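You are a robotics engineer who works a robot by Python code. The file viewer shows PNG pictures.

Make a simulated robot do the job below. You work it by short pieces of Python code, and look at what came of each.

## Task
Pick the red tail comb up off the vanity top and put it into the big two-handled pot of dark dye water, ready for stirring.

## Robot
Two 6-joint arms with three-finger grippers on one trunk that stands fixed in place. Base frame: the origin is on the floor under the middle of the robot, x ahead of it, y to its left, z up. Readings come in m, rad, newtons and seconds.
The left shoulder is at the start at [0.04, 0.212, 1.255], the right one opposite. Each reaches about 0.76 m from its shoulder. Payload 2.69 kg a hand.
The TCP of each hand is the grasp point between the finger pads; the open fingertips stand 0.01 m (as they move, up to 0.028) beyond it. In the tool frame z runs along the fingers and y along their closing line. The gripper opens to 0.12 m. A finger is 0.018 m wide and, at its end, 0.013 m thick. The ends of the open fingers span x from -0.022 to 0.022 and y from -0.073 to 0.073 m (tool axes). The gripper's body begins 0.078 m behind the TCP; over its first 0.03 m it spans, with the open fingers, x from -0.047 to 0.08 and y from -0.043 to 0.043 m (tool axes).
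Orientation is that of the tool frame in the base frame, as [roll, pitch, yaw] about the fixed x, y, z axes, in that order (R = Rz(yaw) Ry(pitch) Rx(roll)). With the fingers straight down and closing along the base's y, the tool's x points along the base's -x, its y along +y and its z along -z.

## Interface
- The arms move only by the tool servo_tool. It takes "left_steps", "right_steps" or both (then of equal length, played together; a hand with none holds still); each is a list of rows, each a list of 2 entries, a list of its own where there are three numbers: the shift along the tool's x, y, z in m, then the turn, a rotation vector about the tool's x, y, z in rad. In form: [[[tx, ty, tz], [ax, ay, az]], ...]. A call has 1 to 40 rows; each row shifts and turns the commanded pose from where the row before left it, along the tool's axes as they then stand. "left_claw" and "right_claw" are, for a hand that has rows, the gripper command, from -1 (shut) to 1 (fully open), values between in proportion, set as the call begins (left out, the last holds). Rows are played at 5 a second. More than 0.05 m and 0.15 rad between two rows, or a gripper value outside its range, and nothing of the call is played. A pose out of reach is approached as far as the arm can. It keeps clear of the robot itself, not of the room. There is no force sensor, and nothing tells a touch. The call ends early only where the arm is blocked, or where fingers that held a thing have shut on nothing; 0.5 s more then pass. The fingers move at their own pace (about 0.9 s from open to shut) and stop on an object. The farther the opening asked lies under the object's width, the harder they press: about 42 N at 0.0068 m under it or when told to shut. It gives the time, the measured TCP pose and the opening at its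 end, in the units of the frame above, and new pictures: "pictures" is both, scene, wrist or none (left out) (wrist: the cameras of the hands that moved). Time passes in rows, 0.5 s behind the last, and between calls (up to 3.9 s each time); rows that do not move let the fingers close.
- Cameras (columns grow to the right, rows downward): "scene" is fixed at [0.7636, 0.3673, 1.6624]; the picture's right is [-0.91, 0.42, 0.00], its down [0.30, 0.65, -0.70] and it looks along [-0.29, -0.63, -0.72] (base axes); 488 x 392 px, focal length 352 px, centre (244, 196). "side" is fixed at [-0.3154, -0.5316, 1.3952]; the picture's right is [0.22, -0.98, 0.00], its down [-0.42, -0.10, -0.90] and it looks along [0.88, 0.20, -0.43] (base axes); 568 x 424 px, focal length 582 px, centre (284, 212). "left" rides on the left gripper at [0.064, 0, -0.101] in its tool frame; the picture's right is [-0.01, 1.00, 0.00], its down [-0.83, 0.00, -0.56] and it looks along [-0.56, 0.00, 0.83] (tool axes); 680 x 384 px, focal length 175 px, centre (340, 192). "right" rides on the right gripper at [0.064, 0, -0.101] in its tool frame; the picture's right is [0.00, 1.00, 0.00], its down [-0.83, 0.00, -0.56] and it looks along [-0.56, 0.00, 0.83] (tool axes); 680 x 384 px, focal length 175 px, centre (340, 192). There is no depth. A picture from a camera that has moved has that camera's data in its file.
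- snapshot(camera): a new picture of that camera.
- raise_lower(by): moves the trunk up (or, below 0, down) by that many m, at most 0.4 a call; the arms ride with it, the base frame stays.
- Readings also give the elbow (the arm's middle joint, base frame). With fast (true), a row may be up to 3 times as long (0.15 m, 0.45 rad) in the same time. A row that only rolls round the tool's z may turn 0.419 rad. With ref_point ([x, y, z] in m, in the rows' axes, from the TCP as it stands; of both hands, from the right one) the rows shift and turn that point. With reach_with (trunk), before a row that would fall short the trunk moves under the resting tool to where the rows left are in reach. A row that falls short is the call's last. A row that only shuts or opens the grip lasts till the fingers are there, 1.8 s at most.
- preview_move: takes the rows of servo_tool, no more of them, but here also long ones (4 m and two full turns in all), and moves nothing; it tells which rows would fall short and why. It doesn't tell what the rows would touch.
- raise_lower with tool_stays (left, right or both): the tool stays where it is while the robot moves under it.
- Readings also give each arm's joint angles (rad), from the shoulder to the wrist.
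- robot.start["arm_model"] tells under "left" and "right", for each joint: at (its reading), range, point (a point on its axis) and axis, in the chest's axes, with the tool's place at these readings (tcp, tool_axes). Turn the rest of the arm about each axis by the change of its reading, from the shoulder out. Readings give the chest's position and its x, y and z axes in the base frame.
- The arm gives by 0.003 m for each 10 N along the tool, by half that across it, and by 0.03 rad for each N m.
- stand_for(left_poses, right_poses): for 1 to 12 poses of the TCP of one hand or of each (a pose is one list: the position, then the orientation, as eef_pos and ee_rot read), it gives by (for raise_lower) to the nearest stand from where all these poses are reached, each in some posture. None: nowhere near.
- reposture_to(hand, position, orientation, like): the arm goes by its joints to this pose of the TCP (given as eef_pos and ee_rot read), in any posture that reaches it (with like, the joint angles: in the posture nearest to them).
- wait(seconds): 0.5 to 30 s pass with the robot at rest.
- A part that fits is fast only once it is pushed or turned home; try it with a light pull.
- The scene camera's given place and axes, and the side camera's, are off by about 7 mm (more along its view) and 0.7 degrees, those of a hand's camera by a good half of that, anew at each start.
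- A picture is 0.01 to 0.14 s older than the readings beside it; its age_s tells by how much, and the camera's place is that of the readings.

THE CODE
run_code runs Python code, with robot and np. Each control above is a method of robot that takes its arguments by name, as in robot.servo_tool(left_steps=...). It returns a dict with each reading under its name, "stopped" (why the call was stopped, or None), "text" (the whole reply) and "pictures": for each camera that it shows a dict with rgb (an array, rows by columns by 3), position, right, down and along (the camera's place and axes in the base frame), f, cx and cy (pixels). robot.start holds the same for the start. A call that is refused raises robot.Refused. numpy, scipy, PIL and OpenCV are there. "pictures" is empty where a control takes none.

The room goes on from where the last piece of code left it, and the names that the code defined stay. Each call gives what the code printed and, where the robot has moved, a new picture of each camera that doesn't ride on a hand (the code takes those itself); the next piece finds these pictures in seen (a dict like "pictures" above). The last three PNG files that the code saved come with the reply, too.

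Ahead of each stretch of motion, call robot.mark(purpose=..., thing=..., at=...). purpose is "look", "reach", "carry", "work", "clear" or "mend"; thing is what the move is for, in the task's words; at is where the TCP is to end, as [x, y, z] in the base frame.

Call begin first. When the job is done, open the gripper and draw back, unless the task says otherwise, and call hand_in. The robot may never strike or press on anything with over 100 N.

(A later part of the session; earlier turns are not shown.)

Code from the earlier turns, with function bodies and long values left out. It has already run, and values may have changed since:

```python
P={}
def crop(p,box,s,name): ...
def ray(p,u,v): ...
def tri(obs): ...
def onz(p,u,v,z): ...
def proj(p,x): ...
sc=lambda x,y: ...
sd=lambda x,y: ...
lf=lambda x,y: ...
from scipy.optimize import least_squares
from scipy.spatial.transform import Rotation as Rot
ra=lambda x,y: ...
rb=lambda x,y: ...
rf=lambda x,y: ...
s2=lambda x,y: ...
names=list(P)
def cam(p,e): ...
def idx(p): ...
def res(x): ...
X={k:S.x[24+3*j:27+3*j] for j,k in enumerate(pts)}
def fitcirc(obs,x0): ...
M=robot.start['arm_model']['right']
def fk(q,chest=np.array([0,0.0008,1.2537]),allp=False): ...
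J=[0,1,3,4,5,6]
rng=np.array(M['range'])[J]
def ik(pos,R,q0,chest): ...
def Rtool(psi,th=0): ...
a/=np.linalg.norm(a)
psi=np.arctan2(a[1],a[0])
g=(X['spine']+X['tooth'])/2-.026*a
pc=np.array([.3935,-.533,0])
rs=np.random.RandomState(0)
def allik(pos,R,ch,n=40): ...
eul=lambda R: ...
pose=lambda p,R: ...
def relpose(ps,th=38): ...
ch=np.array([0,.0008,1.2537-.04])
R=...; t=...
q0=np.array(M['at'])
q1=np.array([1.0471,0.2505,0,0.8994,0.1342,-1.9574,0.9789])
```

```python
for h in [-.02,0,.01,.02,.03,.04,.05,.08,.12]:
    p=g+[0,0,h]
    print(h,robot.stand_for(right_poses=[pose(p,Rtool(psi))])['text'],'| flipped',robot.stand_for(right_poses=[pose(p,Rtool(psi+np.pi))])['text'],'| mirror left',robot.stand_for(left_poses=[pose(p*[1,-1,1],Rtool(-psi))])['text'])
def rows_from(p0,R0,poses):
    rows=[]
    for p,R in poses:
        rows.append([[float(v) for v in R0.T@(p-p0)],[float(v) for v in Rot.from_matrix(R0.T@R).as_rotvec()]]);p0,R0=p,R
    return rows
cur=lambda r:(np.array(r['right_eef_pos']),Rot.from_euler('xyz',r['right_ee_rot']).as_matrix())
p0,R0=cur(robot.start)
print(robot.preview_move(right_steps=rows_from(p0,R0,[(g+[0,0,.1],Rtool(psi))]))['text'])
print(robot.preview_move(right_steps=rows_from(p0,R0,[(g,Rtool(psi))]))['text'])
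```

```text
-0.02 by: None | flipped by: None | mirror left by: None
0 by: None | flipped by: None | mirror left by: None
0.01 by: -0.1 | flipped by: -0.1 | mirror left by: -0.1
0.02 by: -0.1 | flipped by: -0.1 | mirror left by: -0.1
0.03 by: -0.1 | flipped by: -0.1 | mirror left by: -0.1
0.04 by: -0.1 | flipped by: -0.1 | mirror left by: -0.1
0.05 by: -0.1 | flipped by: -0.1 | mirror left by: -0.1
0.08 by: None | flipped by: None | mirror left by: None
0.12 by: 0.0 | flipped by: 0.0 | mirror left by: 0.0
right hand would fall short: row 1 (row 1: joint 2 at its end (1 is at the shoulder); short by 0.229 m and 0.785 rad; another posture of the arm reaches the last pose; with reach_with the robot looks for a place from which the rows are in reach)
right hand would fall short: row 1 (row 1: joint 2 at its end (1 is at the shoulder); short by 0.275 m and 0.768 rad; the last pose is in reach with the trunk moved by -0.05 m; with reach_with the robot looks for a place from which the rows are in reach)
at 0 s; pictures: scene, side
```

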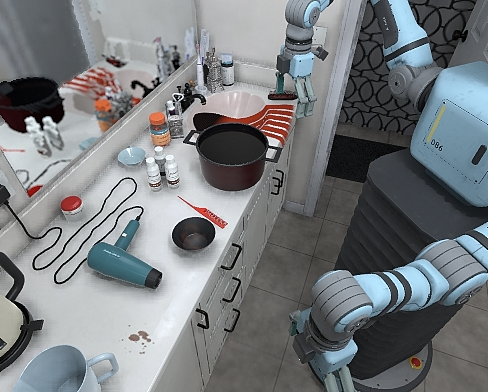

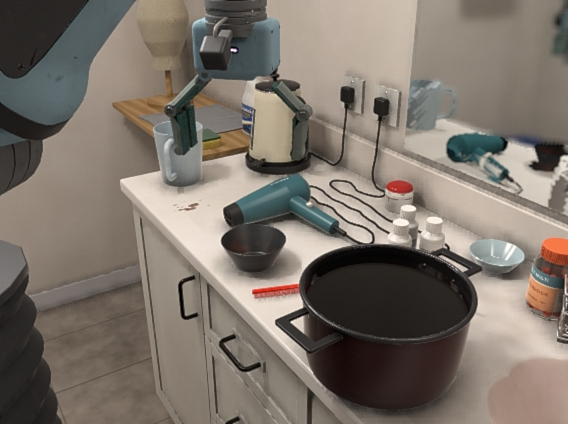

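```python
from scipy.interpolate import PchipInterpolator
u=np.array([g[0]-.04,g[1]+.211,0]);u/=np.linalg.norm(u)
for d,z in [(.015,1.03),(.02,1.03),(.02,1.04),(.025,1.04)]:
    p=g+d*u;p[2]=z;print(d,z,ik(p,Rtool(psi),q1,np.array([0,.0008,1.2537])))
EXT=.0255;SG=.026
def combpts(c,R):
    pts=[]
    for s in np.linspace(0,.212,40):
        pts.append(c+R@[SG-s,.012,0])
        if s<.11: pts.append(c+R@[SG-s,-.013,0])
    return np.array(pts)
def potclear(pts):
    r=np.linalg.norm(pts[:,:2]-pc[:2],axis=1);z=pts[:,2]
    return np.min(np.hypot(r-.119,np.maximum(z-.938,0)))-.005
def carry(c0,psi0,ps=60,th=39,n=30,rr=.104,zz=.939):
    b=np.array([np.cos(np.radians(ps)),np.sin(np.radians(ps)),0])
    ce=pc+rr*b+[0,0,zz]
    K=np.array([[*c0,psi0,0],
       [c0[0],c0[1],c0[2]+.04,psi0,0],
       [c0[0]-.002,c0[1]-.025,.925,psi0-.12,0],
       [.505,-.395,.968,np.radians(88),0],
       [.470,-.432,.982,np.radians(ps+8),np.radians(10)],
       [ce[0]+.003,ce[1],.972,np.radians(ps),np.radians(th-6)],
       [*ce,np.radians(ps),np.radians(th)]])
    f=PchipInterpolator([0,.11,.29,.44,.61,.82,1],K)
    return [(k[:3],Rtool(k[3],k[4])) for k in f(np.linspace(0,1,n+1)[1:])]
ch=np.array([0,.0008,1.2537-.05]);q,e=ik(g,Rtool(psi),q1,ch);print(q,e)
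for c,R in carry(g-[0,0,EXT],psi):
    q,e=ik(c-EXT*R[:,2],R,q,ch);cp=combpts(c,R)
    print(c,q[J].round(2),round(e,4),'clear',round(potclear(cp),3),'tip',cp[-1].round(3))
```

```text
0.015 1.03 (array([ 1.2192,  0.2453,  0.    ,  0.747 ,  0.091 , -1.9748,  0.9512]), np.float64(1.481265680454396e-11))
0.02 1.03 (array([ 1.2544,  0.2425,  0.    ,  0.6705,  0.0799, -1.9329,  0.9436]), np.float64(1.536754699334711e-13))
0.02 1.04 (array([ 1.2744,  0.2425,  0.    ,  0.67  ,  0.0755, -1.952 ,  0.942 ]), np.float64(4.476949705714846e-09))
0.025 1.04 (array([ 1.3166,  0.2396,  0.    ,  0.5781,  0.063 , -1.9014,  0.9345]), np.float64(2.1527876223827863e-10))
[ 0.9766  0.2329  0.      0.6686  0.13   -1.6575  0.9634] 1.4970080509949806e-11
[ 0.5274 -0.326   0.8264] [ 0.98  0.24  0.72  0.13 -1.71  0.97] 0.0 clear 0.077 tip [ 0.615 -0.49   0.826]
[ 0.5274 -0.326   0.8384] [ 0.98  0.24  0.76  0.13 -1.75  0.97] 0.0 clear 0.077 tip [ 0.615 -0.49   0.838]
[ 0.5274 -0.326   0.8508] [ 0.99  0.24  0.8   0.14 -1.8   0.97] 0.0 clear 0.077 tip [ 0.615 -0.49   0.851]
[ 0.5274 -0.3266  0.8635] [ 1.    0.25  0.83  0.14 -1.84  0.98] 0.0 clear 0.076 tip [ 0.615 -0.491  0.864]
[ 0.5272 -0.3295  0.877 ] [ 1.01  0.25  0.85  0.14 -1.88  0.99] 0.0 clear 0.073 tip [ 0.612 -0.495  0.877]
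[ 0.5269 -0.3342  0.8908] [ 1.03  0.27  0.86  0.14 -1.91  1.  ] 0.0 clear 0.069 tip [ 0.608 -0.502  0.891]
[ 0.5265 -0.34    0.9043] [ 1.06  0.28  0.87  0.15 -1.94  1.02] 0.0 clear 0.063 tip [ 0.603 -0.51   0.904]
[ 0.5259 -0.3464  0.9169] [ 1.08  0.29  0.87  0.15 -1.97  1.04] 0.0 clear 0.056 tip [ 0.597 -0.519  0.917]
[ 0.5251 -0.353   0.9283] [ 1.1   0.31  0.87  0.15 -1.99  1.06] 0.0 clear 0.049 tip [ 0.59  -0.528  0.928]
[ 0.5223 -0.3618  0.9398] [ 1.13  0.33  0.86  0.15 -2.01  1.11] 0.001 clear 0.037 tip [ 0.577 -0.54   0.94 ]
[ 0.5176 -0.3724  0.9508] [ 1.16  0.35  0.82  0.15 -2.01  1.16] 0.0055 clear 0.025 tip [ 0.558 -0.554  0.951]
[ 0.5119 -0.3834  0.9603] [ 1.19  0.37  0.78  0.15 -2.01  1.22] 0.0096 clear 0.019 tip [ 0.536 -0.568  0.96 ]
[ 0.5061 -0.3933  0.9671] [ 1.22  0.4   0.76  0.15 -2.01  1.28] 0.013 clear 0.024 tip [ 0.514 -0.579  0.967]
[ 0.5001 -0.4019  0.9714] [ 1.23  0.42  0.73  0.16 -2.01  1.33] 0.0159 clear 0.027 tip [ 0.494 -0.588  0.97 ]
[ 0.4928 -0.4107  0.9753] [ 1.25  0.46  0.71  0.19 -2.01  1.39] 0.0187 clear 0.03 tip [ 0.472 -0.596  0.969]
[ 0.485  -0.419   0.9785] [ 1.26  0.5   0.69  0.24 -2.01  1.44] 0.0216 clear 0.033 tip [ 0.45  -0.602  0.966]
[ 0.4776 -0.426   0.9808] [ 1.26  0.54  0.68  0.31 -2.01  1.49] 0.0242 clear 0.035 tip [ 0.431 -0.605  0.96 ]
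[ 0.4715 -0.431   0.9819] [ 1.24  0.58  0.69  0.38 -2.01  1.54] 0.0262 clear 0.036 tip [ 0.416 -0.606  0.952]
[ 0.4668 -0.434   0.9818] [ 1.2   0.63  0.72  0.48 -2.01  1.58] 0.027 clear 0.036 tip [ 0.406 -0.606  0.943]
[ 0.4623 -0.4366  0.9811] [ 1.06  0.71  0.9   0.7  -2.01  1.69] 0.0252 clear 0.036 tip [ 0.397 -0.604  0.93 ]
[ 0.4581 -0.4388  0.9798] [ 0.91  0.8   1.1   0.95 -2.01  1.85] 0.0136 clear 0.035 tip [ 0.39  -0.6    0.916]
[ 0.4544 -0.4407  0.978 ] [ 0.9   0.84  1.08  1.03 -2.01  1.87] 0.0 clear 0.034 tip [ 0.385 -0.595  0.901]
[ 0.4514 -0.442   0.9759] [ 0.85  0.88  1.07  1.15 -1.95  1.88] 0.0 clear 0.033 tip [ 0.382 -0.59   0.887]
[ 0.4493 -0.4428  0.9735] [ 0.81  0.92  1.06  1.24 -1.9   1.88] 0.0 clear 0.031 tip [ 0.381 -0.586  0.876]
[ 0.4481 -0.4429  0.9708] [ 0.78  0.93  1.05  1.29 -1.87  1.87] 0.0 clear 0.029 tip [ 0.381 -0.583  0.868]
[ 0.4473 -0.4429  0.9667] [ 0.76  0.94  1.04  1.33 -1.85  1.85] 0.0 clear 0.026 tip [ 0.382 -0.58   0.859]
[ 0.4466 -0.4429  0.9612] [ 0.73  0.95  1.02  1.36 -1.82  1.83] 0.0 clear 0.022 tip [ 0.382 -0.578  0.85 ]
[ 0.446  -0.4429  0.9545] [ 0.71  0.95  1.    1.39 -1.8   1.81] 0.0 clear 0.017 tip [ 0.383 -0.576  0.84 ]
[ 0.4456 -0.4429  0.947 ] [ 0.69  0.95  0.99  1.4  -1.77  1.78] 0.0 clear 0.011 tip [ 0.383 -0.575  0.831]
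[ 0.4455 -0.4429  0.939 ] [ 0.68  0.95  0.97  1.41 -1.76  1.76] 0.0 clear 0.005 tip [ 0.384 -0.574  0.822]
at 0 s; pictures: none, as the robot has not moved
```

```python
from scipy.interpolate import BSpline
def plan_carry(qa,qb,ch,n=30,nc=8,show=True):
    kn=np.concatenate([[0]*3,np.linspace(0,1,nc-2),[1]*3]);ts=np.linspace(0,1,n+1)
    B=BSpline(kn,np.eye(nc),3)(ts)
    Ta,Ra=fk(qa,ch);ca=Ta+EXT*Ra[:,2];Tb,Rb=fk(qb,ch);cb=Tb+EXT*Rb[:,2]
    def path(x):
        Q=B@np.vstack([qa[J],x.reshape(-1,6),qb[J]]);out=[]
        for qq in Q:
            q=np.zeros(7);q[J]=qq;T,R=fk(q,ch);out.append((q,T,R))
        return out
    def r(x):
        o=path(x);e=[];cs=[];tp=[]
        for t,(q,T,R) in zip(ts,o):
            c=T+EXT*R[:,2];cp=combpts(c,R);cs.append(c);tp.append(cp[-1])
            need=.02*min(1,(1-t)/.15)
            w=np.clip((.16-t)/.1,0,1)
            e+=[30*max(0,need-potclear(cp)),10*max(0,-1.965-q[5]),5*max(0,.55-q[3]),.25*R[2,1]]
            e+=list(w*8*(c-ca)[:2])+list(w*1.5*Rot.from_matrix(Ra.T@R).as_rotvec())
        cs=np.array(cs);tp=np.array(tp);Q=np.array([k[0] for k in o])
        e+=list(2*np.diff(cs,axis=0).ravel())+list(12*np.diff(cs,2,axis=0).ravel())+list(1*np.diff(tp,axis=0).ravel())+list(8*np.diff(tp,2,axis=0).ravel())+list(1*np.diff(Q,2,axis=0).ravel())
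        return np.array(e)
    x0=np.array([[1.0,.24,.75,.13,-1.75,.97],[1.12,.25,.78,.12,-1.9,1.0],[1.3,.35,.62,.15,-1.95,1.15],[1.3,.55,.6,.45,-1.95,1.4],[1.05,.82,.8,1.05,-1.92,1.7],[.8,.93,.95,1.33,-1.85,1.78]])
    s=least_squares(r,x0.ravel(),max_nfev=25)
    o=path(s.x)
    if show:
        for q,T,R in o:
            c=T+EXT*R[:,2];cp=combpts(c,R)
            print(c.round(3),q[J].round(2),'clr',round(potclear(cp),3),'tip',cp[-1].round(3),'yaw/tilt/roll',np.degrees([np.arctan2(R[1,0],R[0,0]),np.arcsin(R[2,0]),np.arcsin(R[2,1])]).round(0))
    return o
def combpts(c,R,_L=np.array([[-s,.012,0] for s in np.linspace(0,.21,36)][:-1]+[[-s,-.013,0] for s in np.linspace(0,.1,18)]+[[-.212,.012,0]])):
    return c+(_L+[SG,0,0])@R.T
import time;t0=time.time()
ch=np.array([0,.0008,1.2537-.045]);qa,e=ik(g,Rtool(psi),q1,ch);print(qa,e)
t,R=relpose(60,39);qb,e=ik(t,R,[.7,.95,0,1,1.39,-1.78,1.8],ch);print(qb,e)
o=plan_carry(qa,qb,ch,n=24);print(time.time()-t0)
```

```text
[ 0.9782  0.2315  0.      0.6447  0.1287 -1.6353  0.9614] 1.168358607927024e-10
[ 0.6727  0.9439  0.      0.9634  1.4066 -1.7505  1.7517] 1.4281519687303123e-10
[ 0.527 -0.326  0.814] [ 0.98  0.23  0.64  0.13 -1.64  0.96] clr 0.079 tip [ 0.615 -0.49   0.814] yaw/tilt/roll [114.   0.   0.]
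[ 0.528 -0.327  0.832] [ 0.99  0.24  0.68  0.13 -1.7   0.96] clr 0.079 tip [ 0.615 -0.492  0.831] yaw/tilt/roll [114.   0.  -0.]
[ 0.528 -0.33   0.849] [ 1.01  0.24  0.71  0.13 -1.75  0.97] clr 0.077 tip [ 0.614 -0.495  0.847] yaw/tilt/roll [114.   0.  -1.]
[ 0.529 -0.333  0.866] [ 1.04  0.25  0.73  0.13 -1.8   0.99] clr 0.074 tip [ 0.61  -0.5    0.864] yaw/tilt/roll [112.   0.  -1.]
[ 0.529 -0.336  0.882] [ 1.07  0.26  0.73  0.13 -1.84  1.01] clr 0.069 tip [ 0.605 -0.506  0.88 ] yaw/tilt/roll [110.   1.  -1.]
[ 0.529 -0.341  0.898] [ 1.1   0.27  0.73  0.12 -1.87  1.05] clr 0.064 tip [ 0.598 -0.514  0.896] yaw/tilt/roll [108.   1.  -1.]
[ 0.529 -0.347  0.914] [ 1.14  0.28  0.72  0.12 -1.9   1.09] clr 0.057 tip [ 0.589 -0.523  0.911] yaw/tilt/roll [105.   1.  -2.]
[ 0.529 -0.353  0.929] [ 1.17  0.3   0.7   0.12 -1.92  1.13] clr 0.049 tip [ 0.578 -0.533  0.925] yaw/tilt/roll [101.   1.  -2.]
[ 0.529 -0.359  0.942] [ 1.21  0.31  0.68  0.13 -1.94  1.19] clr 0.041 tip [ 0.565 -0.542  0.937] yaw/tilt/roll [98.  1. -2.]
[ 0.529 -0.367  0.955] [ 1.24  0.33  0.65  0.14 -1.95  1.24] clr 0.034 tip [ 0.551 -0.551  0.948] yaw/tilt/roll [93.  2. -1.]
[ 0.528 -0.374  0.966] [ 1.27  0.36  0.63  0.16 -1.96  1.3 ] clr 0.026 tip [ 0.537 -0.56   0.956] yaw/tilt/roll [89.  3. -1.]
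[ 0.527 -0.382  0.976] [ 1.3   0.39  0.62  0.19 -1.96  1.36] clr 0.022 tip [ 0.521 -0.568  0.961] yaw/tilt/roll [85.  5. -1.]
[ 0.526 -0.39   0.984] [ 1.31  0.42  0.61  0.24 -1.96  1.42] clr 0.02 tip [ 0.506 -0.574  0.963] yaw/tilt/roll [80.  7.  0.]
[ 0.524 -0.398  0.99 ] [ 1.32  0.46  0.61  0.29 -1.96  1.48] clr 0.02 tip [ 0.492 -0.579  0.96 ] yaw/tilt/roll [76.  9.  0.]
[ 0.522 -0.405  0.993] [ 1.31  0.5   0.62  0.36 -1.97  1.53] clr 0.022 tip [ 0.478 -0.582  0.954] yaw/tilt/roll [72. 12.  1.]
[ 0.518 -0.412  0.995] [ 1.29  0.55  0.64  0.45 -1.97  1.58] clr 0.026 tip [ 0.466 -0.584  0.945] yaw/tilt/roll [69. 15.  1.]
[ 0.513 -0.419  0.994] [ 1.25  0.6   0.67  0.56 -1.96  1.62] clr 0.027 tip [ 0.455 -0.585  0.933] yaw/tilt/roll [67. 19.  1.]
[ 0.506 -0.425  0.992] [ 1.2   0.65  0.71  0.67 -1.96  1.65] clr 0.025 tip [ 0.445 -0.586  0.921] yaw/tilt/roll [65. 23.  1.]
[ 0.498 -0.43   0.988] [ 1.14  0.7   0.75  0.78 -1.95  1.68] clr 0.024 tip [ 0.435 -0.585  0.907] yaw/tilt/roll [64. 26.  0.]
[ 0.49  -0.434  0.984] [ 1.08  0.75  0.79  0.9  -1.94  1.71] clr 0.022 tip [ 0.426 -0.585  0.894] yaw/tilt/roll [63. 29.  0.]
[ 0.481 -0.437  0.977] [ 1.    0.8   0.83  1.01 -1.92  1.73] clr 0.02 tip [ 0.418 -0.583  0.88 ] yaw/tilt/roll [62. 31.  0.]
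[ 0.472 -0.44   0.969] [ 0.93  0.84  0.87  1.12 -1.88  1.74] clr 0.017 tip [ 0.409 -0.582  0.866] yaw/tilt/roll [62. 34.  0.]
[ 0.463 -0.442  0.96 ] [ 0.84  0.87  0.9   1.22 -1.85  1.75] clr 0.014 tip [ 0.401 -0.58   0.851] yaw/tilt/roll [61. 36.  0.]
[ 0.454 -0.443  0.95 ] [ 0.76  0.91  0.93  1.32 -1.8   1.75] clr 0.01 tip [ 0.392 -0.577  0.837] yaw/tilt/roll [61. 37.  0.]
[ 0.445 -0.443  0.94 ] [ 0.67  0.94  0.96  1.41 -1.75  1.75] clr 0.006 tip [ 0.383 -0.575  0.823] yaw/tilt/roll [60. 39. -0.]
2.2918365001678467
at 0 s; pictures: none, as the robot has not moved
```

```python
p=g+.02*u;p[2]=1.035
ql,e=ik(p,Rtool(psi),q1,np.array([0,.0008,1.2537]))
robot.mark(purpose='reach',thing='red tail comb',at=[float(v) for v in g])
try:
    r=robot.reposture_to(hand='right',position=[float(v) for v in p],orientation=[float(v) for v in eul(Rtool(psi))],like=[float(v) for v in ql])
    print(r['text'])
    s=robot.snapshot(camera='right');W=[s['pictures']['right']];WR=[r]
    crop(W[-1],(0,0,680,384),2,'a.png')
except robot.Refused as ex: print('refused',ex)
```

```text
t: 5.7
left_eef_pos: [0.5523, 0.2121, 1.0278]
left_ee_rot: [-3.141, -0.001, -3.14]
left_width: 0.1203
left_joint angles: [1.203, 0.0, 0.0, 0.801, 0.0, -2.005, 0.0]
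left_elbow: [0.3234, 0.2099, 1.1732]
right_eef_pos: [0.5468, -0.331, 1.0356]
right_ee_rot: [3.136, 0.0, 1.996]
right_width: 0.1201
right_joint angles: [1.255, 0.243, 0.0, 0.696, 0.084, -1.953, 0.946]
right_elbow: [0.3172, -0.2818, 1.1911]
trunk travel left (down, up): [-0.382, 0.116]
chest position: [0.0011, -0.0008, 1.2531]
chest axes: [[1.0, 0.0, -0.0003], [0.0, 1.0, 0.0001], [0.0003, -0.0001, 1.0]]
at 6 s; pictures: scene, side, a.png
```

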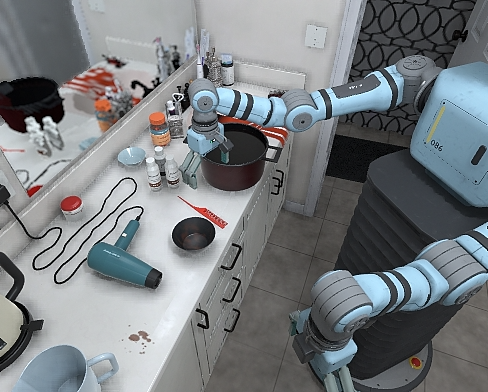

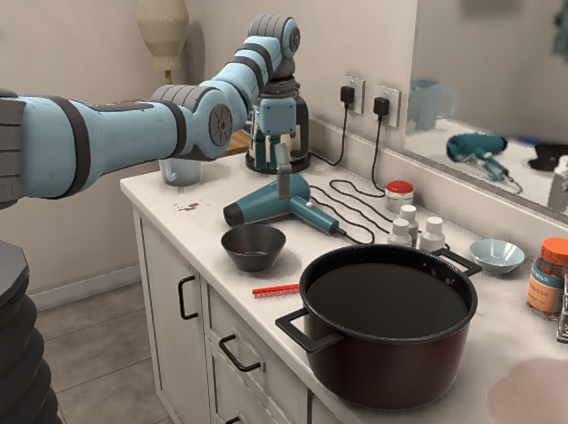

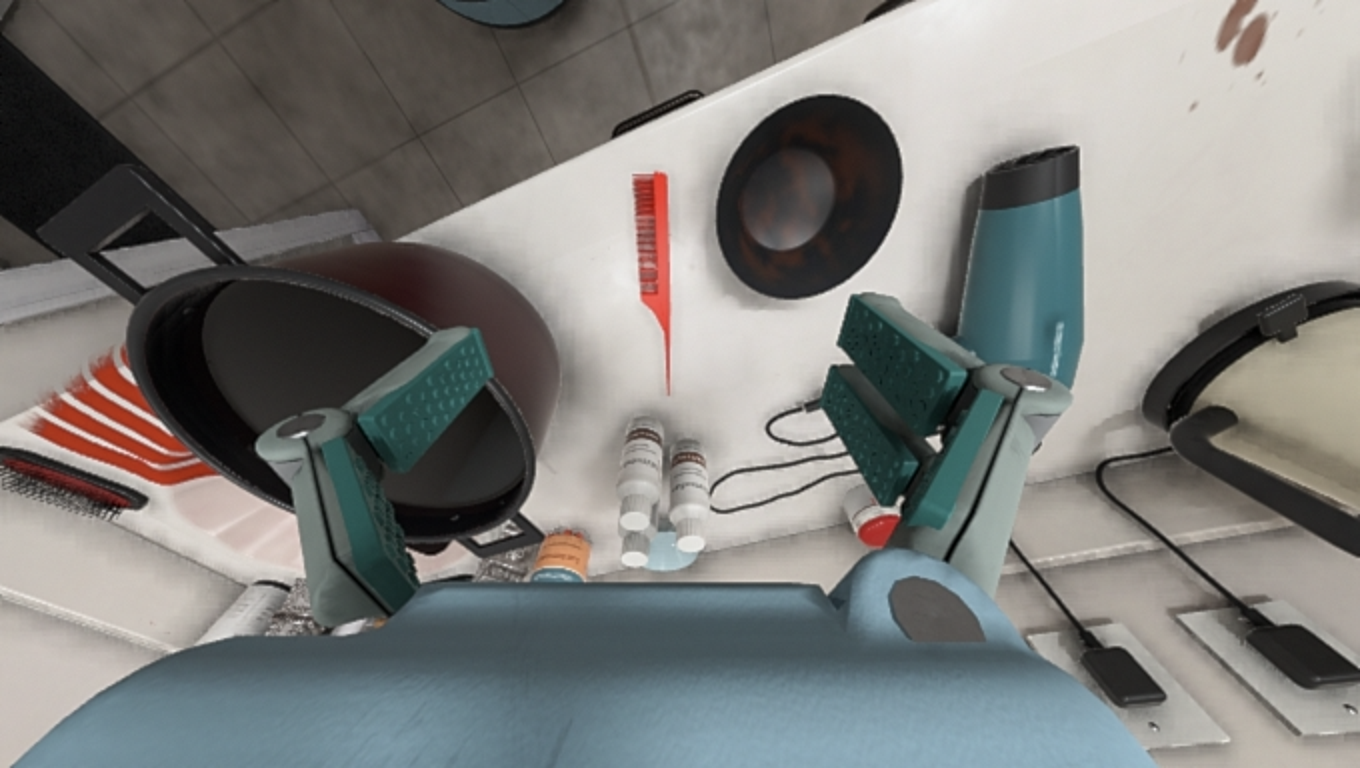

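```python
for k,(x,y) in dict(spine=(666,172),tooth=(633,175),tip=(669,396),shoulder=(641,301)).items(): print(k,onz(W[0],x/2,y/2,.8155),X[k])
r=robot.raise_lower(by=-.045);print(r['right_eef_pos'],r['chest position'])
W.append(robot.snapshot(camera='right')['pictures']['right']);WR.append(r)
def line(p0,R0,p1,R1,n,ease=True):
    rv=Rot.from_matrix(R0.T@R1).as_rotvec();out=[]
    for f in np.linspace(0,1,n+1)[1:]:
        if ease:f=.5*f+.5*(3*f*f-2*f**3)
        out.append((p0+(p1-p0)*f,R0@Rot.from_rotvec(rv*f).as_matrix()))
    return out
p0,R0=cur(r);p1=g.copy();p1[2]=.905
claw=lambda w:w/.06-1
rows=rows_from(p0,R0,line(p0,R0,p1,Rtool(psi),5))
pv=robot.preview_move(right_steps=rows)['text'];print(pv)
if 'would fall short' not in pv:
    r=robot.servo_tool(right_steps=rows,right_claw=claw(.044));print(r['text'])
    W.append(robot.snapshot(camera='right')['pictures']['right']);WR.append(r)
    crop(W[-1],(0,0,680,384),2,'a.png');crop(W[-1],(260,80,420,250),7,'b.png')
```

```text
spine [ 0.5163 -0.2903  0.8155] [ 0.5282 -0.2968  0.8147]
tooth [ 0.4935 -0.3031  0.8155] [ 0.5053 -0.3077  0.8153]
tip [ 0.6054 -0.4878  0.8155] [ 0.6157 -0.4903  0.8161]
shoulder [ 0.5365 -0.3968  0.8155] [ 0.5463 -0.3985  0.8166]
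[0.5476, -0.3298, 0.9905] [-0.0002, -0.0007, 1.2108]
every row is in reach
t: 8.2
left_eef_pos: [0.5524, 0.2121, 0.9835]
left_ee_rot: [-3.141, -0.001, -3.14]
left_width: 0.1203
left_joint angles: [1.199, 0.0, 0.0, 0.801, 0.0, -2.0, 0.0]
left_elbow: [0.3235, 0.2124, 1.1285]
right_eef_pos: [0.5275, -0.3246, 0.9047]
right_ee_rot: [3.14, 0.002, 1.998]
right_width: 0.0432
right_joint angles: [0.997, 0.243, 0.0, 0.871, 0.136, -1.876, 0.981]
right_elbow: [0.2923, -0.2825, 1.0787]
right joints allow a turn about the tool's z of: [1.92, -3.84]
trunk travel left (down, up): [-0.337, 0.161]
chest position: [-0.0001, -0.0009, 1.211]
chest axes: [[1.0, 0.0, -0.0002], [0.0, 1.0, 0.0002], [0.0002, -0.0002, 1.0]]
at 8 s; pictures: scene, side, a.png, b.png
```

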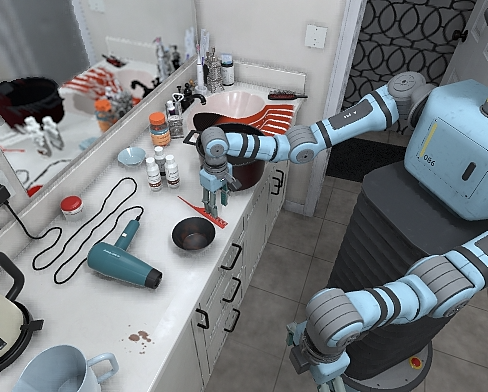

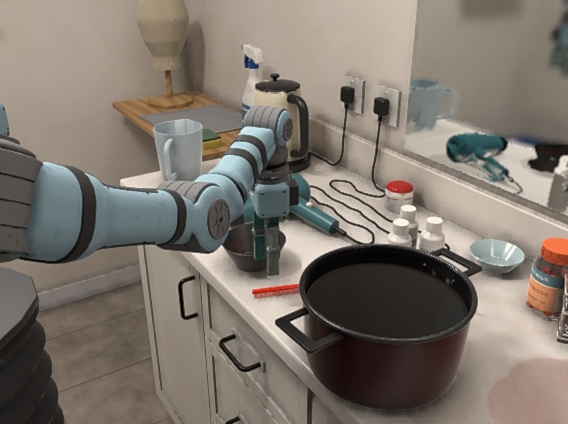

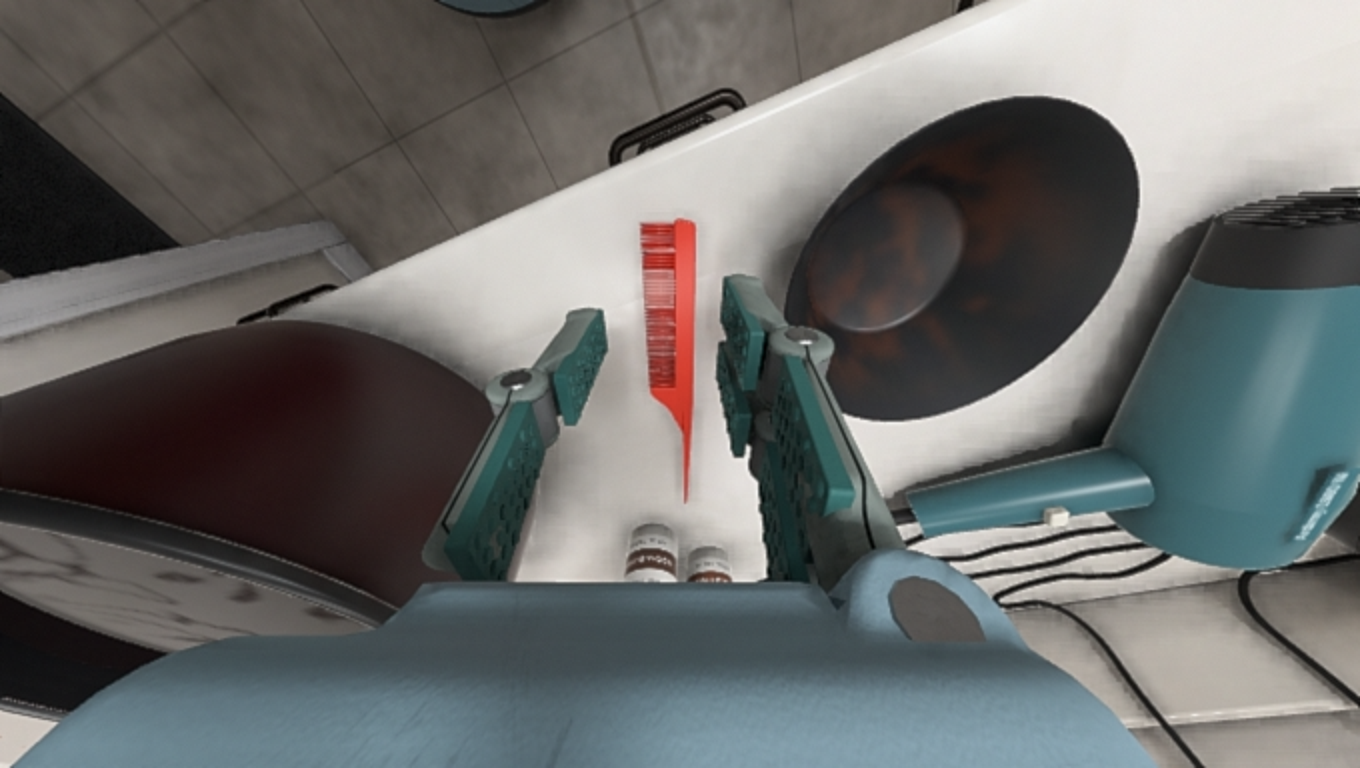

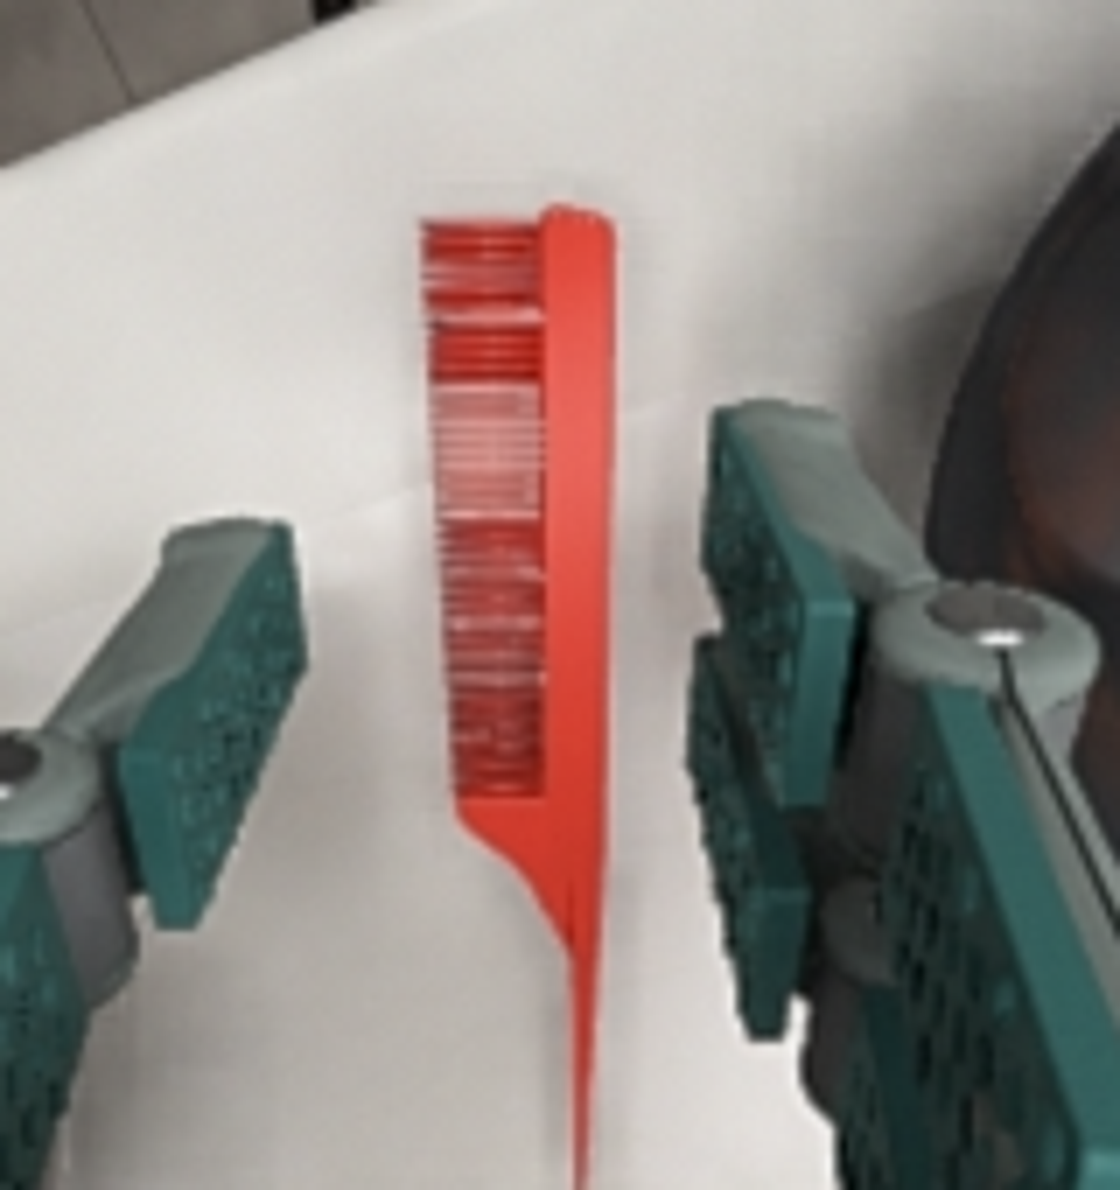

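```python
crop(W[0],(280,75,380,205),9,'a.png')
crop(W[1],(0,0,680,384),2,'b.png')
S2=dict(seen)
crop(S2['side'],(225,170,325,310),8,'c.png')
for w,r in zip([P['right']]+W,[robot.start]+WR):
    p,R=cur(r);print(R.T@(w['position']-p),R.T@w['right'],R.T@w['along'])
```

```text
[ 0.0653 -0.0008 -0.1007] [0.0048 1.     0.0005] [-0.5581  0.0024  0.8297]
[ 0.0641 -0.0011 -0.1008] [0.0056 1.     0.0009] [-0.5561  0.0024  0.8311]
[ 0.0638 -0.0014 -0.1012] [ 0.0047  1.     -0.0004] [-0.5536  0.003   0.8328]
[ 0.0633 -0.0005 -0.1024] [0.0053 1.     0.0003] [-0.5556  0.0027  0.8315]
at 8 s; pictures: a.png, b.png, c.png
```

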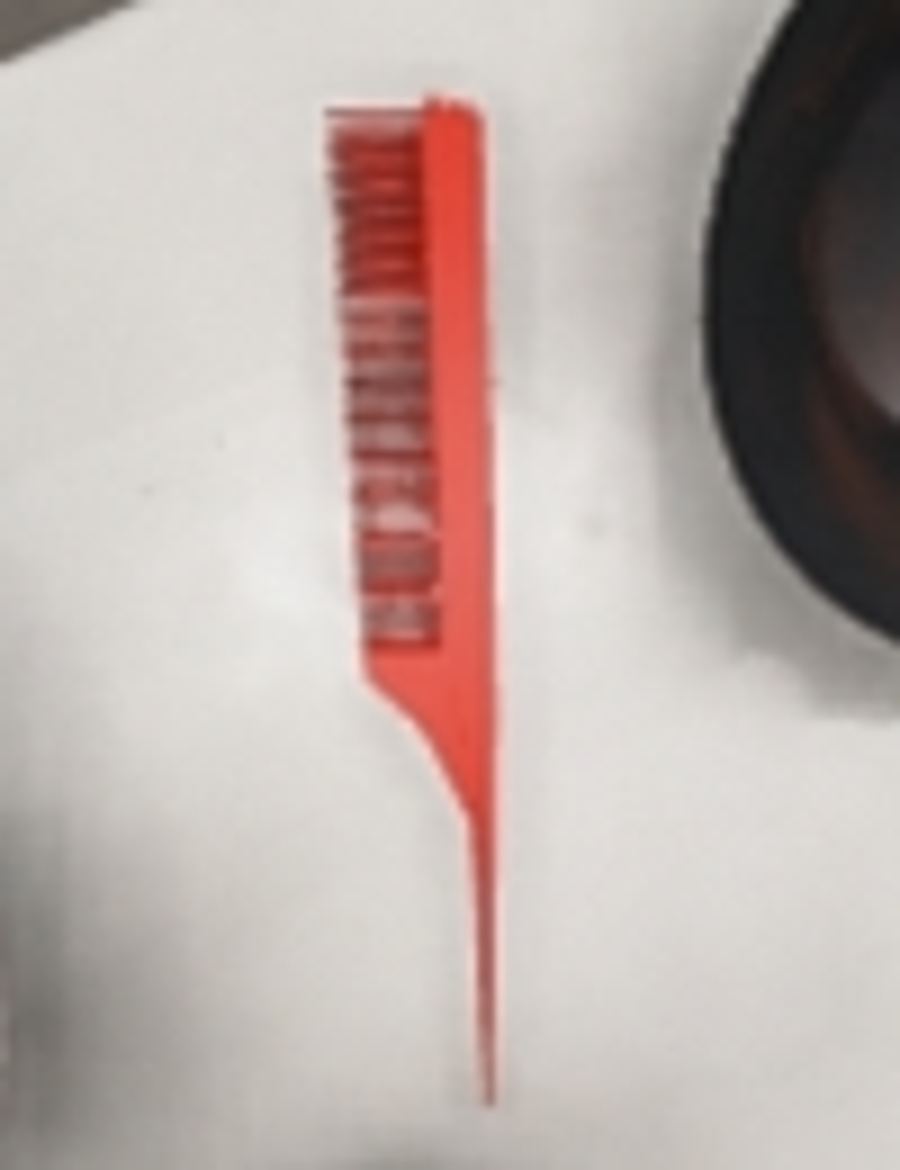

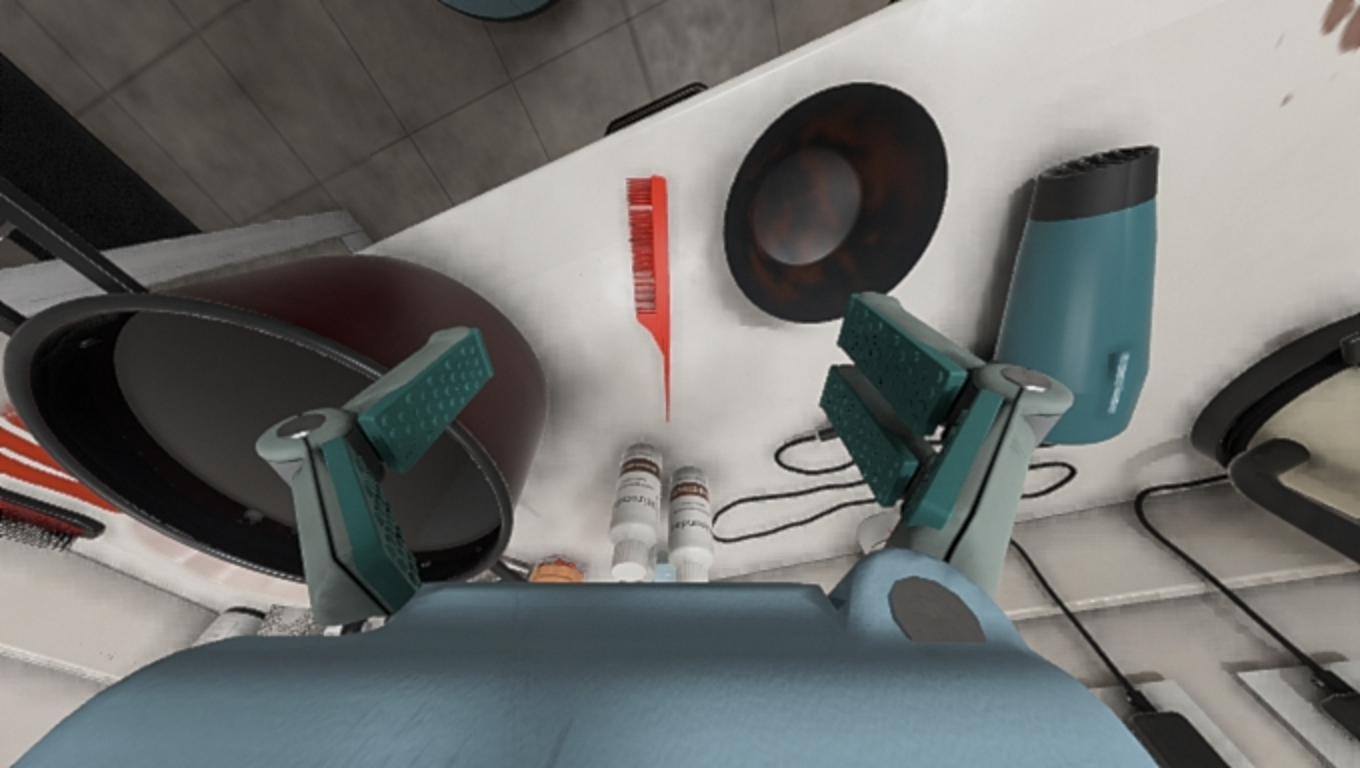

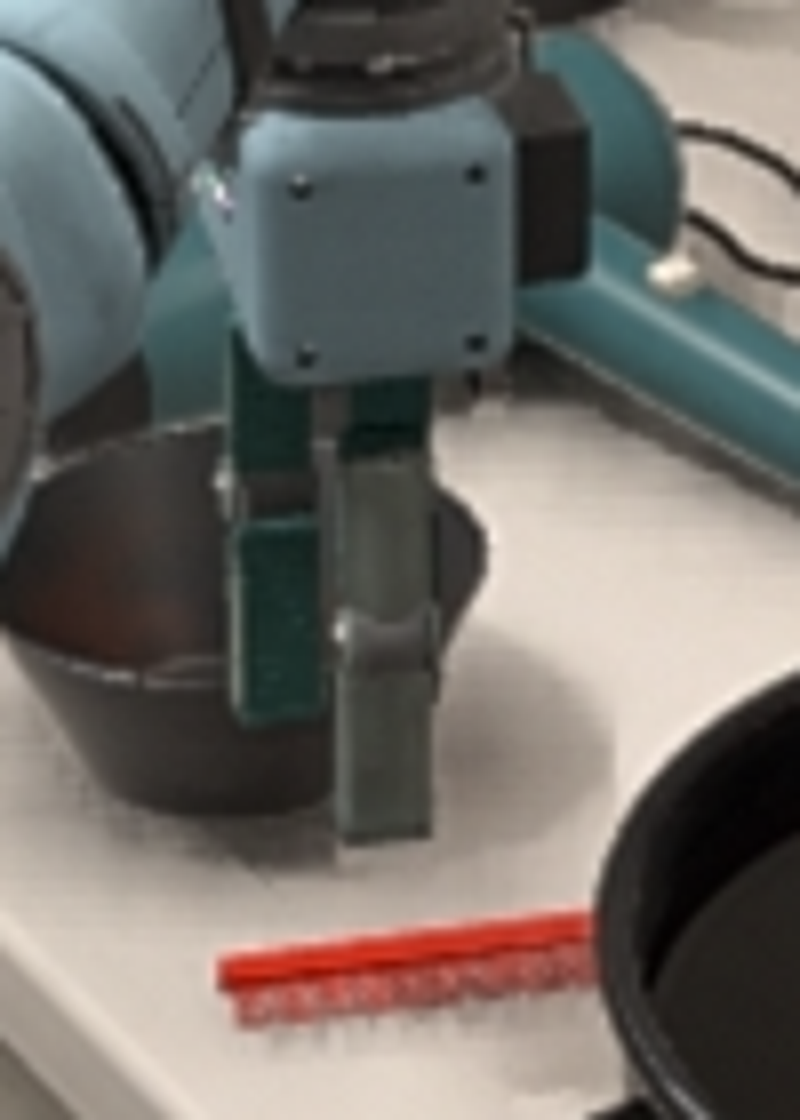

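```python
w0=lambda x,y:(W[0],280+x/9,75+y/9)
w0f=lambda x,y:(W[0],x/2,y/2)
w1f=lambda x,y:(W[1],x/2,y/2)
w2=lambda x,y:(W[2],260+x/7,80+y/7)
w2f=lambda x,y:(W[2],x/2,y/2)
pts={
'spine':[s2(808,613),sd(210,360),lf(63,216),ra(861,284),w0(483,103),w1f(666,176),w2(615,212)],
'tooth':[s2(883,540),sd(219,391),lf(19,185),ra(830,219),w0(324,109),w1f(626,179),w2(420,220)],
'tip':[s2(172,152),ra(278,498),w0(490,1108),w1f(668,422),w2f(686,503)],
'notch':[w0(439,648),w2(544,797),w1f(655,315)],
'shoulder':[s2(565,322),ra(540,333),w0(365,679),w1f(637,321),w2(456,817)],
'h1':[sc(884,372),sd(303,485),rb(1019,305),w0f(125,163)],
'h2':[sc(915,288),sd(440,603),rb(762,72),w0f(35,232)],
'h3':[sc(320,253),sd(975,195),rb(463,1030),w0f(544,538)],
'h4':[sc(371,181),sd(1128,268),w0f(482,558)],
'stain':[(P['scene'],134,337.5),(P['side'],193,205.5),lf(476,480),rf(815,507),w0f(1250,40)],
'dot':[w0f(1194,105),w1f(1287,99)],
'redlid':[(P['scene'],71,203),(P['side'],400,186),lf(130,553),rf(588,553),w0f(880,532)],
}
Rn=np.column_stack([[.005,1,.0003],[0,0,0],[-.5558,.0026,.8313]]);Rn[:,1]=np.cross(Rn[:,2],Rn[:,0])
TC=dict(position=np.array([.064,-.0009,-.1012]),right=Rn[:,0],down=Rn[:,1],along=Rn[:,2],f=174.9,cx=340.,cy=192.)
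fing=[(.1201,0,[(0,1,-1,239.3,165.7),(0,-1,-1,247,186.7),(1,1,1,425.7,147.7),(1,-1,1,418.3,171.3),(-1,1,1,416,183.3),(-1,-1,1,410,202)]),
      (.0435,1,[(0,1,-1,301.3,155.3),(0,-1,-1,304,175),(1,1,1,362,138.7),(1,-1,1,360.1,159.3),(-1,1,1,359.4,171.7),(-1,-1,1,358.1,186)])]
def toolpose(w):
    R=np.column_stack([w['right'],w['down'],w['along']])@Rn.T
    R=Rot.from_matrix(R).as_matrix()
    return w['position']-R@TC['position'],R
def mixpose(w,r):
    p,R=toolpose(w);p2,R2=cur(r)
    return (p+p2)/2,Rot.from_matrix([R,R2]).mean().as_matrix()
def place(tc,p,R):
    q=dict(tc);q['position']=p+R@tc['position']
    for k in['right','down','along']:q[k]=R@tc[k]
    return q
def bundle(freef=True):
    RV=[P['right']]+W;TP=[mixpose(w,r) for w,r in zip(RV,[robot.start]+WR)];nv=len(RV)
    o1=24;o2=o1+6*nv;o3=o2+8
    def cams(x):
        D={}
        for i,n in enumerate(names[:3]):
            D[id(P[n])]=cam(P[n],x[6*i:6*i+6]);D[id(P[n])]['f']*=1+x[o2+4+i]
        tc=cam(TC,x[18:24]);tc['f']*=1+x[o2+7]
        for i,w in enumerate(RV):
            e=x[o1+6*i:o1+6*i+6];D[id(w)]=place(tc,TP[i][0]+e[:3],Rot.from_rotvec(e[3:]).as_matrix()@TP[i][1])
        return D,tc
    def res(x):
        D,tc=cams(x);r=[]
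        for j,(k,o) in enumerate(pts.items()):
            for p,u_,v in o:r+=list((proj(D[id(p)],x[o3+3*j:o3+3+3*j])-[u_,v])/(.4 if k in('spine','tooth','tip','notch','shoulder','dot') else .9))
        e0,e1,hw,cx=x[o2:o2+4]
        for w,k,L in fing:
            for c,sx,sy,u_,v in L:r+=list((proj(tc,[c*cx+sx*hw,sy*w/2,[e0,e1][k]])-[u_,v])/.7)
        # single finger's outer tip edge in the side camera
        r+=list((proj(D[id(P['side'])],TP[3][0]+TP[3][1]@[0,-.0218-.011,e1])-[225+385/8,170+841/8])/1.)
        r+=list((proj(D[id(P['side'])],TP[3][0]+TP[3][1]@[.013,.0218,e1])-[225+281/8,170+722/8])/1.)
        r+=[(e0-.009)/.0008,(e1-.027)/.0015,(hw-.008)/.0007,(cx-.013)/.0005]
        for i in range(4):
            s=1 if i<2 else .55
            r+=list(x[6*i:6*i+3]/(.006*s))+list(x[6*i+3:6*i+6]/(.01*s))
        r+=list(x[o2+4:o2+8]/(.008 if freef else 1e-5))
        for i in range(nv):r+=list(x[o1+6*i:o1+6*i+3]/.0005)+list(x[o1+6*i+3:o1+6*i+6]/.0012)
        return np.array(r)
    x0=np.concatenate([np.zeros(o2),[.009,.027,.008,.013,0,0,0,0]]+[tri(o)[0] for o in pts.values()])
    S=least_squares(res,x0,loss='soft_l1',f_scale=1.5);sd_=np.sqrt(np.diag(np.linalg.inv(S.jac.T@S.jac)))
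    print('cost',S.cost,len(S.fun)-len(x0));print(S.x[:24].reshape(4,6),S.x[o2:o3])
    X={k:S.x[o3+3*j:o3+3+3*j] for j,k in enumerate(pts)}
    for j,k in enumerate(pts):print(k,X[k],sd_[o3+3*j:o3+3+3*j])
    return X,*cams(S.x),TP
bundle(True)
X,D,tc,TP=bundle(False)
print(TP[-1])
for k in ['spine','tooth','tip','shoulder']:print(k,TP[-1][1].T@(X[k]-TP[-1][0]))
def fitcirc(obs,x0):
    def r(x): return [np.linalg.norm(onz(D[id(p)],u,v,x[2])[:2]-x[:2])-x[3] for p,u,v in obs]
    s=least_squares(r,x0);return s.x,np.abs(s.fun).max()
print('pot rim outer',fitcirc([rb(99,500),rb(420,202),rb(987,690),rb(720,990),rb(160,330),rb(900,915),sd(398,340),sd(1112,400),sd(700,174),sd(800,575),sc(395,260),sc(834,265),sc(620,137),sc(620,402),w0f(126,335),w0f(535,465),w0f(240,265),w0f(440,541)],[.4,-.52,.94,.12]))
print('water',fitcirc([rb(213,490),rb(700,918),rb(880,850),rb(260,330),sd(700,252),sd(500,298),sd(950,312),sd(1050,400),sc(620,186),sc(470,228),sc(780,235),w0f(202,335),w1f(115,355)],[.4,-.52,.91,.12]))
print('bowl rim',fitcirc([s2(97,710),s2(705,670),s2(430,447),s2(370,916),ra(732,620),ra(1123,605),ra(920,757),sd(85,162),sd(344,155),sd(215,95),sd(215,224),w2f(1139,190),w2f(1030,96),w2f(890,421),w0f(716,215),w0f(902,170),w0f(830,94),w0f(795,299)],[.65,-.27,.87,.06]))
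```

```text
cost 26.585868402800024 100
[[-0.0018 -0.0027  0.0007 -0.0063  0.0163  0.005 ]
 [ 0.0027 -0.0016  0.0025  0.0036  0.0027 -0.0088]
 [-0.0012 -0.0009  0.0015 -0.0053 -0.0007 -0.0049]
 [-0.0054  0.0066  0.0042 -0.0052 -0.0018 -0.0008]] [ 0.0089  0.0273  0.0081  0.0129  0.0039  0.002  -0.0046 -0.0024]
spine [ 0.5276 -0.291   0.8229] [0.0006 0.0006 0.0014]
tooth [ 0.5044 -0.3028  0.8229] [0.0006 0.0005 0.0014]
tip [ 0.6132 -0.4822  0.8222] [0.0009 0.0015 0.0019]
notch [ 0.5576 -0.3807  0.8256] [0.0008 0.0016 0.0031]
shoulder [ 0.5463 -0.3933  0.8224] [0.0006 0.0011 0.002 ]
h1 [ 0.2957 -0.3878  0.9365] [0.0011 0.001  0.0013]
h2 [ 0.2455 -0.4432  0.9379] [0.0012 0.001  0.0014]
h3 [ 0.5407 -0.6089  0.9362] [0.0016 0.002  0.002 ]
h4 [ 0.4914 -0.6637  0.9378] [0.0017 0.0023 0.002 ]
stain [ 0.8456 -0.0632  0.8207] [0.0021 0.0015 0.0021]
dot [ 0.8554 -0.0948  0.8161] [0.0093 0.0052 0.0084]
redlid [ 0.9285 -0.5311  0.8732] [0.0029 0.0026 0.0026]
cost 27.206460949771024 100
[[-0.0021 -0.0049 -0.0008 -0.0055  0.0168  0.0049]
 [ 0.0041 -0.0012  0.0025  0.0038  0.0035 -0.0093]
 [-0.0016 -0.0009  0.0019 -0.0059 -0.0008 -0.0055]
 [-0.0052  0.0066  0.004  -0.005  -0.0017 -0.0007]] [ 0.0089  0.0274  0.0081  0.0129  0.      0.     -0.     -0.    ]
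spine [ 0.5276 -0.2911  0.8226] [0.0005 0.0005 0.0014]
tooth [ 0.5044 -0.3029  0.8226] [0.0005 0.0005 0.0014]
tip [ 0.6133 -0.4823  0.8219] [0.0009 0.0015 0.0019]
notch [ 0.5577 -0.3808  0.8254] [0.0008 0.0016 0.0031]
shoulder [ 0.5464 -0.3934  0.8222] [0.0006 0.0011 0.002 ]
h1 [ 0.2958 -0.3878  0.9365] [0.0011 0.001  0.0013]
h2 [ 0.2455 -0.4432  0.938 ] [0.0011 0.001  0.0014]
h3 [ 0.5408 -0.6092  0.9358] [0.0016 0.0018 0.002 ]
h4 [ 0.4915 -0.664   0.9375] [0.0017 0.0021 0.002 ]
stain [ 0.8458 -0.0631  0.8202] [0.0021 0.0015 0.0021]
dot [ 0.8547 -0.0953  0.8165] [0.0091 0.0051 0.0083]
redlid [ 0.9291 -0.5317  0.8723] [0.0027 0.0024 0.0025]
(array([ 0.5278, -0.3248,  0.9053]), array([[-0.4144,  0.9101,  0.0022],
       [ 0.9101,  0.4144, -0.001 ],
       [-0.0019,  0.0016, -1.    ]]))
spine [0.0309 0.0136 0.0827]
tooth [ 0.0298 -0.0123  0.0826]
tip [-0.1785  0.0124  0.0838]
shoulder [-0.0699 -0.0117  0.0833]
pot rim outer (array([ 0.3942, -0.5255,  0.9461,  0.1229]), np.float64(0.002986623962015808))
water (array([ 0.3929, -0.5253,  0.9181,  0.112 ]), np.float64(0.00188693054297627))
bowl rim (array([ 0.6225, -0.2699,  0.8722,  0.0615]), np.float64(0.0026549542803572385))
at 8 s; pictures: none, as the robot has not moved
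```

```python
o_,d_=ray(tc,417.1,173.6);kn=o_+d_*(.021-o_[0])/d_[0];print('knuckle outer',kn)
a=X['spine']-X['tip']-.0012*TP[-1][1][:,1];a[2]=0;a/=np.linalg.norm(a);psi=np.arctan2(a[1],a[0]);print(np.degrees(psi))
g=(X['spine']+X['tooth'])/2-.026*a;g[2]=.8492;print(g,'bowl gap',np.linalg.norm(g[:2]-[.6225,-.27])-.0615-kn[1])
cmd=(p1,Rtool(np.radians(114.33522)))
p0,R0=TP[-1]
rows=rows_from(p0,R0,line(p0,R0,g,Rtool(psi),5))
pv=robot.preview_move(right_steps=rows)['text'];print(pv)
if 'would fall short' not in pv and kn[1]<.043:
    robot.mark(purpose='reach',thing='red tail comb',at=[float(v) for v in g])
    r=robot.servo_tool(right_steps=rows);print(r['text'])
    W.append(robot.snapshot(camera='right')['pictures']['right']);WR.append(r)
    crop(W[-1],(260,110,420,300),6,'a.png')
    S3=robot.snapshot(camera='side')['pictures']['side'];crop(S3,(235,250,315,320),14,'b.png')
```

```text
knuckle outer [ 0.021   0.0419 -0.0256]
114.46745788377935
[ 0.5268 -0.3207  0.8492] bowl gap 0.0049056154349696665
every row is in reach
t: 9.7
left_eef_pos: [0.5525, 0.2121, 0.9834]
left_ee_rot: [-3.141, -0.001, -3.14]
left_width: 0.1203
left_joint angles: [1.199, 0.0, 0.0, 0.801, 0.0, -2.0, 0.0]
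left_elbow: [0.3235, 0.2124, 1.1285]
right_eef_pos: [0.5259, -0.3217, 0.8494]
right_ee_rot: [-3.136, -0.005, 1.994]
right_width: 0.0432
right_joint angles: [0.963, 0.225, 0.0, 0.709, 0.129, -1.689, 0.977]
right_elbow: [0.2898, -0.2785, 1.0726]
right joints allow a turn about the tool's z of: [1.92, -3.84]
trunk travel left (down, up): [-0.337, 0.161]
chest position: [0.0, -0.0008, 1.2111]
chest axes: [[1.0, 0.0, -0.0003], [0.0, 1.0, 0.0001], [0.0003, -0.0001, 1.0]]
at 10 s; pictures: scene, side, a.png, b.png
```

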